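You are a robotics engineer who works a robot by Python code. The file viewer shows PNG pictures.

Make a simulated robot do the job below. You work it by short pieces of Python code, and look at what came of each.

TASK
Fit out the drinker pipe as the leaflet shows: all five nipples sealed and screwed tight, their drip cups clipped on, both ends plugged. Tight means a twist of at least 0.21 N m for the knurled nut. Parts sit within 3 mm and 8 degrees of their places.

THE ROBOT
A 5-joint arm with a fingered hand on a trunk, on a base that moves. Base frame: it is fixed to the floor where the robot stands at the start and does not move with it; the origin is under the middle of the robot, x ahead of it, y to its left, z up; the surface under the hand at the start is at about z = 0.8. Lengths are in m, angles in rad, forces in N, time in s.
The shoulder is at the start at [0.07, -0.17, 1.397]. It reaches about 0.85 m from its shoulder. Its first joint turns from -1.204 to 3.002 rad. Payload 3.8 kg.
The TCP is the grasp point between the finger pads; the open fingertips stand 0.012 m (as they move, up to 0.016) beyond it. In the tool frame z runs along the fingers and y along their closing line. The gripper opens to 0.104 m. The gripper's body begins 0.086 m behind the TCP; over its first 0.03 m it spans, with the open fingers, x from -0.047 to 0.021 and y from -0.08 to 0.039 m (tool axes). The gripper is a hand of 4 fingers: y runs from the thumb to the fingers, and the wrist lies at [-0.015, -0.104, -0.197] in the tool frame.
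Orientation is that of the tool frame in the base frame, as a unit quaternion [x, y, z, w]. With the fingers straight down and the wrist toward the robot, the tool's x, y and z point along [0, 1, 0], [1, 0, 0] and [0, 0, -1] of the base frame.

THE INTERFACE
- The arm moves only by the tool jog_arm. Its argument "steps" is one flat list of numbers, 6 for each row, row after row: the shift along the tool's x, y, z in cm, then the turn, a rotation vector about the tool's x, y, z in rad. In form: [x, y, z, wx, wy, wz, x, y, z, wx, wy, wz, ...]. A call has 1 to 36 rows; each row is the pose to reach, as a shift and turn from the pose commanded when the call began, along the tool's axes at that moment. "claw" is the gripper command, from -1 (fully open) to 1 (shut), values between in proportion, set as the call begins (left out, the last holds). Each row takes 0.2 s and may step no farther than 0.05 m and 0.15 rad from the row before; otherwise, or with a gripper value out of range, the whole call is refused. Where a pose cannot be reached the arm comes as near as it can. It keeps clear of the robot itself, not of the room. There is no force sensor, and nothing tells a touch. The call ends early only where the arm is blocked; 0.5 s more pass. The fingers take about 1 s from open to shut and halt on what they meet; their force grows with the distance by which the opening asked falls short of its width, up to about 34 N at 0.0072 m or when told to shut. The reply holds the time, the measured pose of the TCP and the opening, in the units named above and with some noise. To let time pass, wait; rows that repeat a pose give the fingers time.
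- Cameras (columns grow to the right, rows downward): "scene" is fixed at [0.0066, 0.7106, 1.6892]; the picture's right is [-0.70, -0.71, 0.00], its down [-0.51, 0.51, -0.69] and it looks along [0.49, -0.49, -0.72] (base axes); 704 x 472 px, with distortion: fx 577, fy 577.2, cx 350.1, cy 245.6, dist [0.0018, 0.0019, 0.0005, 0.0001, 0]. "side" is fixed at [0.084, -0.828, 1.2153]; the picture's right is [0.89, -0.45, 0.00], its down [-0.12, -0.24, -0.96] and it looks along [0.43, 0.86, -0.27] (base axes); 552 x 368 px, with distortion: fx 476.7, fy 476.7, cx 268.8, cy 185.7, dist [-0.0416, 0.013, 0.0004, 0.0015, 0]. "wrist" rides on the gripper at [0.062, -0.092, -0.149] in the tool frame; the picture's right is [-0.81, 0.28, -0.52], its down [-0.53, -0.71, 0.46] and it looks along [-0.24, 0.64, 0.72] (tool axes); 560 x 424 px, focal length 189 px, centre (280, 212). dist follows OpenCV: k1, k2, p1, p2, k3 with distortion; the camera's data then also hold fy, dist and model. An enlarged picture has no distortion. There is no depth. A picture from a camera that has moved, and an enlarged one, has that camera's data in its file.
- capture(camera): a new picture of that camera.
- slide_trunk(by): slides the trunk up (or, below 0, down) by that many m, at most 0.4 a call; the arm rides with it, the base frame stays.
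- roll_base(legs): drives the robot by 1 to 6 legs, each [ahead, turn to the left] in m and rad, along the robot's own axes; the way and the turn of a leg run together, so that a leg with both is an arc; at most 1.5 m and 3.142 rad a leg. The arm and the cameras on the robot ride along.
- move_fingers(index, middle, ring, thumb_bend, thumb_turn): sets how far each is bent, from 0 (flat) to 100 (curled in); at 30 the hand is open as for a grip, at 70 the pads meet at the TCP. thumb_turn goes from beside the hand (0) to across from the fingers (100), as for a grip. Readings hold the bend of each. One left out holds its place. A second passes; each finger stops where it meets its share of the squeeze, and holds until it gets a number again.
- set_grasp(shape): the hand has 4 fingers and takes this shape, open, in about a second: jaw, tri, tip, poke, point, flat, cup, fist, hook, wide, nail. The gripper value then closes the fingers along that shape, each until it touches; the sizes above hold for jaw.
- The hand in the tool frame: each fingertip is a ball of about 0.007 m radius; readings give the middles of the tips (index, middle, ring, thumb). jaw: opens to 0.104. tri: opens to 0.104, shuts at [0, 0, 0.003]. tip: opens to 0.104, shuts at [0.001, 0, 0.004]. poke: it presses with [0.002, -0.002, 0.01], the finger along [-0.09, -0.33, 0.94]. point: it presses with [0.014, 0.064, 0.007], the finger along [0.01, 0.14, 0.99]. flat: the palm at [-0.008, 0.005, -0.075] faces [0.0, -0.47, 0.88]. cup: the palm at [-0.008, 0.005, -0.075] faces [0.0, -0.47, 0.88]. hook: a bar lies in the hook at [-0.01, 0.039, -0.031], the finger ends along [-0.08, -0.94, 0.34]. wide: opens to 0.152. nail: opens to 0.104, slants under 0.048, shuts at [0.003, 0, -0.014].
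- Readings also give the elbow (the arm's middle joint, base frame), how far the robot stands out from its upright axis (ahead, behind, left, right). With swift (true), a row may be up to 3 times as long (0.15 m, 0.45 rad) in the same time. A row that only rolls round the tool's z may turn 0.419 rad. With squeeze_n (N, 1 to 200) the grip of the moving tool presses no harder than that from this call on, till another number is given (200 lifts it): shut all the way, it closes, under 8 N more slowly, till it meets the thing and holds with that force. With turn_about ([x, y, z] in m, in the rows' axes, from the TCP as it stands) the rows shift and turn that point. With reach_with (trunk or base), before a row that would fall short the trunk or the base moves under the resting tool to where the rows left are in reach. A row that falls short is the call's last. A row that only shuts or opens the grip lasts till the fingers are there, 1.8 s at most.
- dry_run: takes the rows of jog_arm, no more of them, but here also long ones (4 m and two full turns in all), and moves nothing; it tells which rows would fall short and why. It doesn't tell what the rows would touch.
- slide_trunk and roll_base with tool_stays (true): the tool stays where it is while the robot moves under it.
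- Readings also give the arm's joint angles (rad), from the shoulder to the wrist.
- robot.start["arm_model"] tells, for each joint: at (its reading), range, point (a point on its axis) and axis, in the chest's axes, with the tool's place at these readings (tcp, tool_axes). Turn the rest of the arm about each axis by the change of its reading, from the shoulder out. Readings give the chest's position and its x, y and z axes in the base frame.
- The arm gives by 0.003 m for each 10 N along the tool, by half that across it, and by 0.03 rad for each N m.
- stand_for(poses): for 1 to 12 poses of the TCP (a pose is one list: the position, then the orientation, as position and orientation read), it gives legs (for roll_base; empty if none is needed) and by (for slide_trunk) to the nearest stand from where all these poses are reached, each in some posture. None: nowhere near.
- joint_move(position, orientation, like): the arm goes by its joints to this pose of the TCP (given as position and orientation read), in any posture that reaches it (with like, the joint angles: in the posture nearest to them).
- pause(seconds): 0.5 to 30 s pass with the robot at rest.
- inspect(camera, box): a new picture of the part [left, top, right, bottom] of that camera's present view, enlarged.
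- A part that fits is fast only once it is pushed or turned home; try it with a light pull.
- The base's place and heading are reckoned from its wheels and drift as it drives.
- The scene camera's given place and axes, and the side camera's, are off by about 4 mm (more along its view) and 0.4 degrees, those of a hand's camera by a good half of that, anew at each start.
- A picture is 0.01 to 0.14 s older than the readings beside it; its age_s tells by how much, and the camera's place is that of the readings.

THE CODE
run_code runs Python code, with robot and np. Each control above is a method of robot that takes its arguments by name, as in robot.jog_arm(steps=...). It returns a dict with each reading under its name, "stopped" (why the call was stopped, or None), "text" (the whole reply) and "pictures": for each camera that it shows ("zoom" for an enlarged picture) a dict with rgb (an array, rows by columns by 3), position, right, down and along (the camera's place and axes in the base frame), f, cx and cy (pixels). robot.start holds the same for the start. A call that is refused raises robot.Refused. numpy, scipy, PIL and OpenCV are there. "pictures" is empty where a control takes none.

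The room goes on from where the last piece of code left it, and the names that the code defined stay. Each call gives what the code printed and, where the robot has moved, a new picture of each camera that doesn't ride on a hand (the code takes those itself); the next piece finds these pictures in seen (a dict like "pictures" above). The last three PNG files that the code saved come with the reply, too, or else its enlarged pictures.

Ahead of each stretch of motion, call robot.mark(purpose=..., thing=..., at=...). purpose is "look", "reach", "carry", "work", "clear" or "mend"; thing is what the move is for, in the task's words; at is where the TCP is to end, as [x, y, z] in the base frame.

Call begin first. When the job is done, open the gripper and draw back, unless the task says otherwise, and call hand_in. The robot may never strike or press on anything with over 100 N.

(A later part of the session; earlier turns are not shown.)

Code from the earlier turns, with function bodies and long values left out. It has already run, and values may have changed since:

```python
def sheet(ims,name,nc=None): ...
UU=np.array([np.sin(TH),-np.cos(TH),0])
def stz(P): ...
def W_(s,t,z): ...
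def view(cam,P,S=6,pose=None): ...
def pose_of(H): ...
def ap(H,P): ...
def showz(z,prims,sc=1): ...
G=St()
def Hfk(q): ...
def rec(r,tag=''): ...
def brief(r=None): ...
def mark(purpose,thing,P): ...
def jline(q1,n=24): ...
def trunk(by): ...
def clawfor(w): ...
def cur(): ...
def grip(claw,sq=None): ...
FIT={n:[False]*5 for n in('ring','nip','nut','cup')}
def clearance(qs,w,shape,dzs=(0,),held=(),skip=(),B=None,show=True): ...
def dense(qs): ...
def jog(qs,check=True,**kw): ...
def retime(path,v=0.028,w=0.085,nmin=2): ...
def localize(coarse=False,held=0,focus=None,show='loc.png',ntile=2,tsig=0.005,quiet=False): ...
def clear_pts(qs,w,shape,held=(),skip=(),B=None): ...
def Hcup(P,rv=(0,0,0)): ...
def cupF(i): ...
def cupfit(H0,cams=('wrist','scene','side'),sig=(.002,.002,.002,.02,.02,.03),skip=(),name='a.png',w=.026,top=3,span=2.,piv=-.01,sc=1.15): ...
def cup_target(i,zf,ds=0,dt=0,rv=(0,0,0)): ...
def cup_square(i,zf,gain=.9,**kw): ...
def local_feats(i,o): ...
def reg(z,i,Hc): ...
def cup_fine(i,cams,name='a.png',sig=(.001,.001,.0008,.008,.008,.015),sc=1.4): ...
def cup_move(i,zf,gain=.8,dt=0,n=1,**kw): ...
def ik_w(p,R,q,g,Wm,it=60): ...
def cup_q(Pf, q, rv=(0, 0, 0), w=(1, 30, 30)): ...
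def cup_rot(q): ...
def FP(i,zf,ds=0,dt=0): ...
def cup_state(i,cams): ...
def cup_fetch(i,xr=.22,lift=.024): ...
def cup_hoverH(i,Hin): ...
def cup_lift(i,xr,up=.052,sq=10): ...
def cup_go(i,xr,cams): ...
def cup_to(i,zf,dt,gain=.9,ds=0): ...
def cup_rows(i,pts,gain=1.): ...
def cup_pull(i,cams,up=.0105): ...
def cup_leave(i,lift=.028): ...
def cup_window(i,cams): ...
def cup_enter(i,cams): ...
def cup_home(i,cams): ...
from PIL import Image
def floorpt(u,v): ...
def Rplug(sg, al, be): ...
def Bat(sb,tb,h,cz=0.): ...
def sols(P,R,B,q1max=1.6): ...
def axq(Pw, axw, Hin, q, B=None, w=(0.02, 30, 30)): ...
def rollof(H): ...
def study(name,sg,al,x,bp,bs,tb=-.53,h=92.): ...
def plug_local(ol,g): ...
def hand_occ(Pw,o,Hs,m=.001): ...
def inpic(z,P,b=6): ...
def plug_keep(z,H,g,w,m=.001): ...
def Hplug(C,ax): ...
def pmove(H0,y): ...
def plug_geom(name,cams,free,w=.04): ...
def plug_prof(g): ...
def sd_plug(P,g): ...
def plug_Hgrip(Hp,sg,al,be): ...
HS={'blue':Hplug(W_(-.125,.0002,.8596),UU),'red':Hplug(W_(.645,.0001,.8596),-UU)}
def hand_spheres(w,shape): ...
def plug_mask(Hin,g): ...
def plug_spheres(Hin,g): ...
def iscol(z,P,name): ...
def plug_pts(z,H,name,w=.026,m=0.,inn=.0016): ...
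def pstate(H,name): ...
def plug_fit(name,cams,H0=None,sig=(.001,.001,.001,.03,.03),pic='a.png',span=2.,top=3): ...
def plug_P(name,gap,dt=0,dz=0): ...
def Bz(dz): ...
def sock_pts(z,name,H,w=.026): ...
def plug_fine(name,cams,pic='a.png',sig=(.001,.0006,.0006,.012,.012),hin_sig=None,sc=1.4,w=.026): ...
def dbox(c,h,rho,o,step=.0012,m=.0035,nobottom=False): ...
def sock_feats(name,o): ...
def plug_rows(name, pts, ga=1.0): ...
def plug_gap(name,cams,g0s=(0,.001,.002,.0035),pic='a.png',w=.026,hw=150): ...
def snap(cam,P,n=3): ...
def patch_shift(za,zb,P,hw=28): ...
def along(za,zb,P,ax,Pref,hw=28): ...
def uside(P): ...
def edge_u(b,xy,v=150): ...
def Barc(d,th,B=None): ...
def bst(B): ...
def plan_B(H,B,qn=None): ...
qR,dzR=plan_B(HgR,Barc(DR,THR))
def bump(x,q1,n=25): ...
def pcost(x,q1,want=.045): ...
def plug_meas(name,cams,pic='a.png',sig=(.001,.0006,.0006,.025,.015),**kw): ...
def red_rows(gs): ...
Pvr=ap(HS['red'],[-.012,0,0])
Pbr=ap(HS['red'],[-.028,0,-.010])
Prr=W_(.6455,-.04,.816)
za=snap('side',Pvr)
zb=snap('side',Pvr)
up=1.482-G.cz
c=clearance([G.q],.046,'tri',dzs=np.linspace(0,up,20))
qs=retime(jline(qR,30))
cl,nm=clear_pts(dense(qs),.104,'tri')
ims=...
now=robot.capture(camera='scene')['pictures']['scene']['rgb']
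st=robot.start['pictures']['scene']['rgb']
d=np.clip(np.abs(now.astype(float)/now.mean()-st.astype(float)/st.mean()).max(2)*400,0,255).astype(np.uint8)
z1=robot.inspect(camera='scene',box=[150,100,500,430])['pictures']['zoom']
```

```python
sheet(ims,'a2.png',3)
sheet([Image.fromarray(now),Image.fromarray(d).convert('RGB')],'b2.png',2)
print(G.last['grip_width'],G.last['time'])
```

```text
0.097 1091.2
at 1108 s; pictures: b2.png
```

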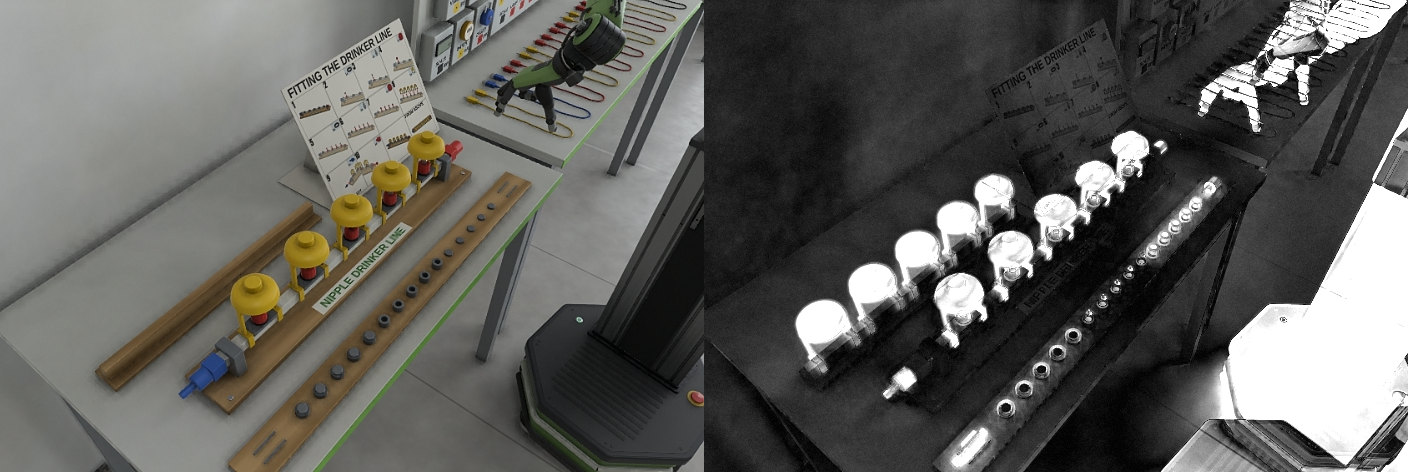

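```python
sheet([i.resize((int(i.width*.85),int(i.height*.85))) for i in ims],'d.png',3)
```

```text
at 1108 s; pictures: d.png
```

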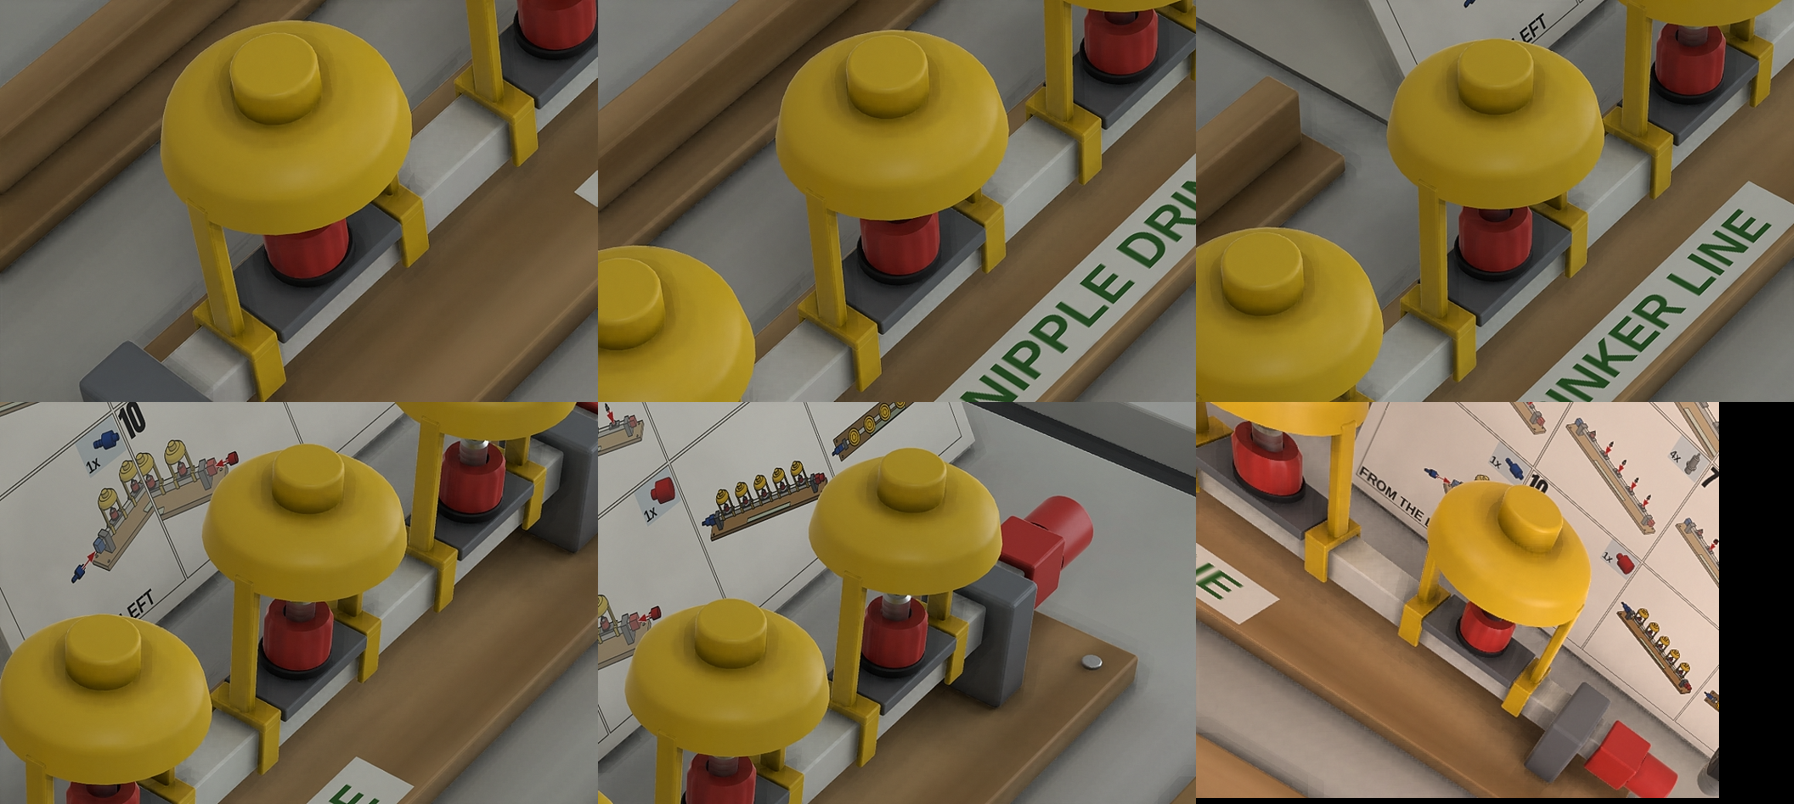

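Request:
hand_in()

```text
Handed in.
```

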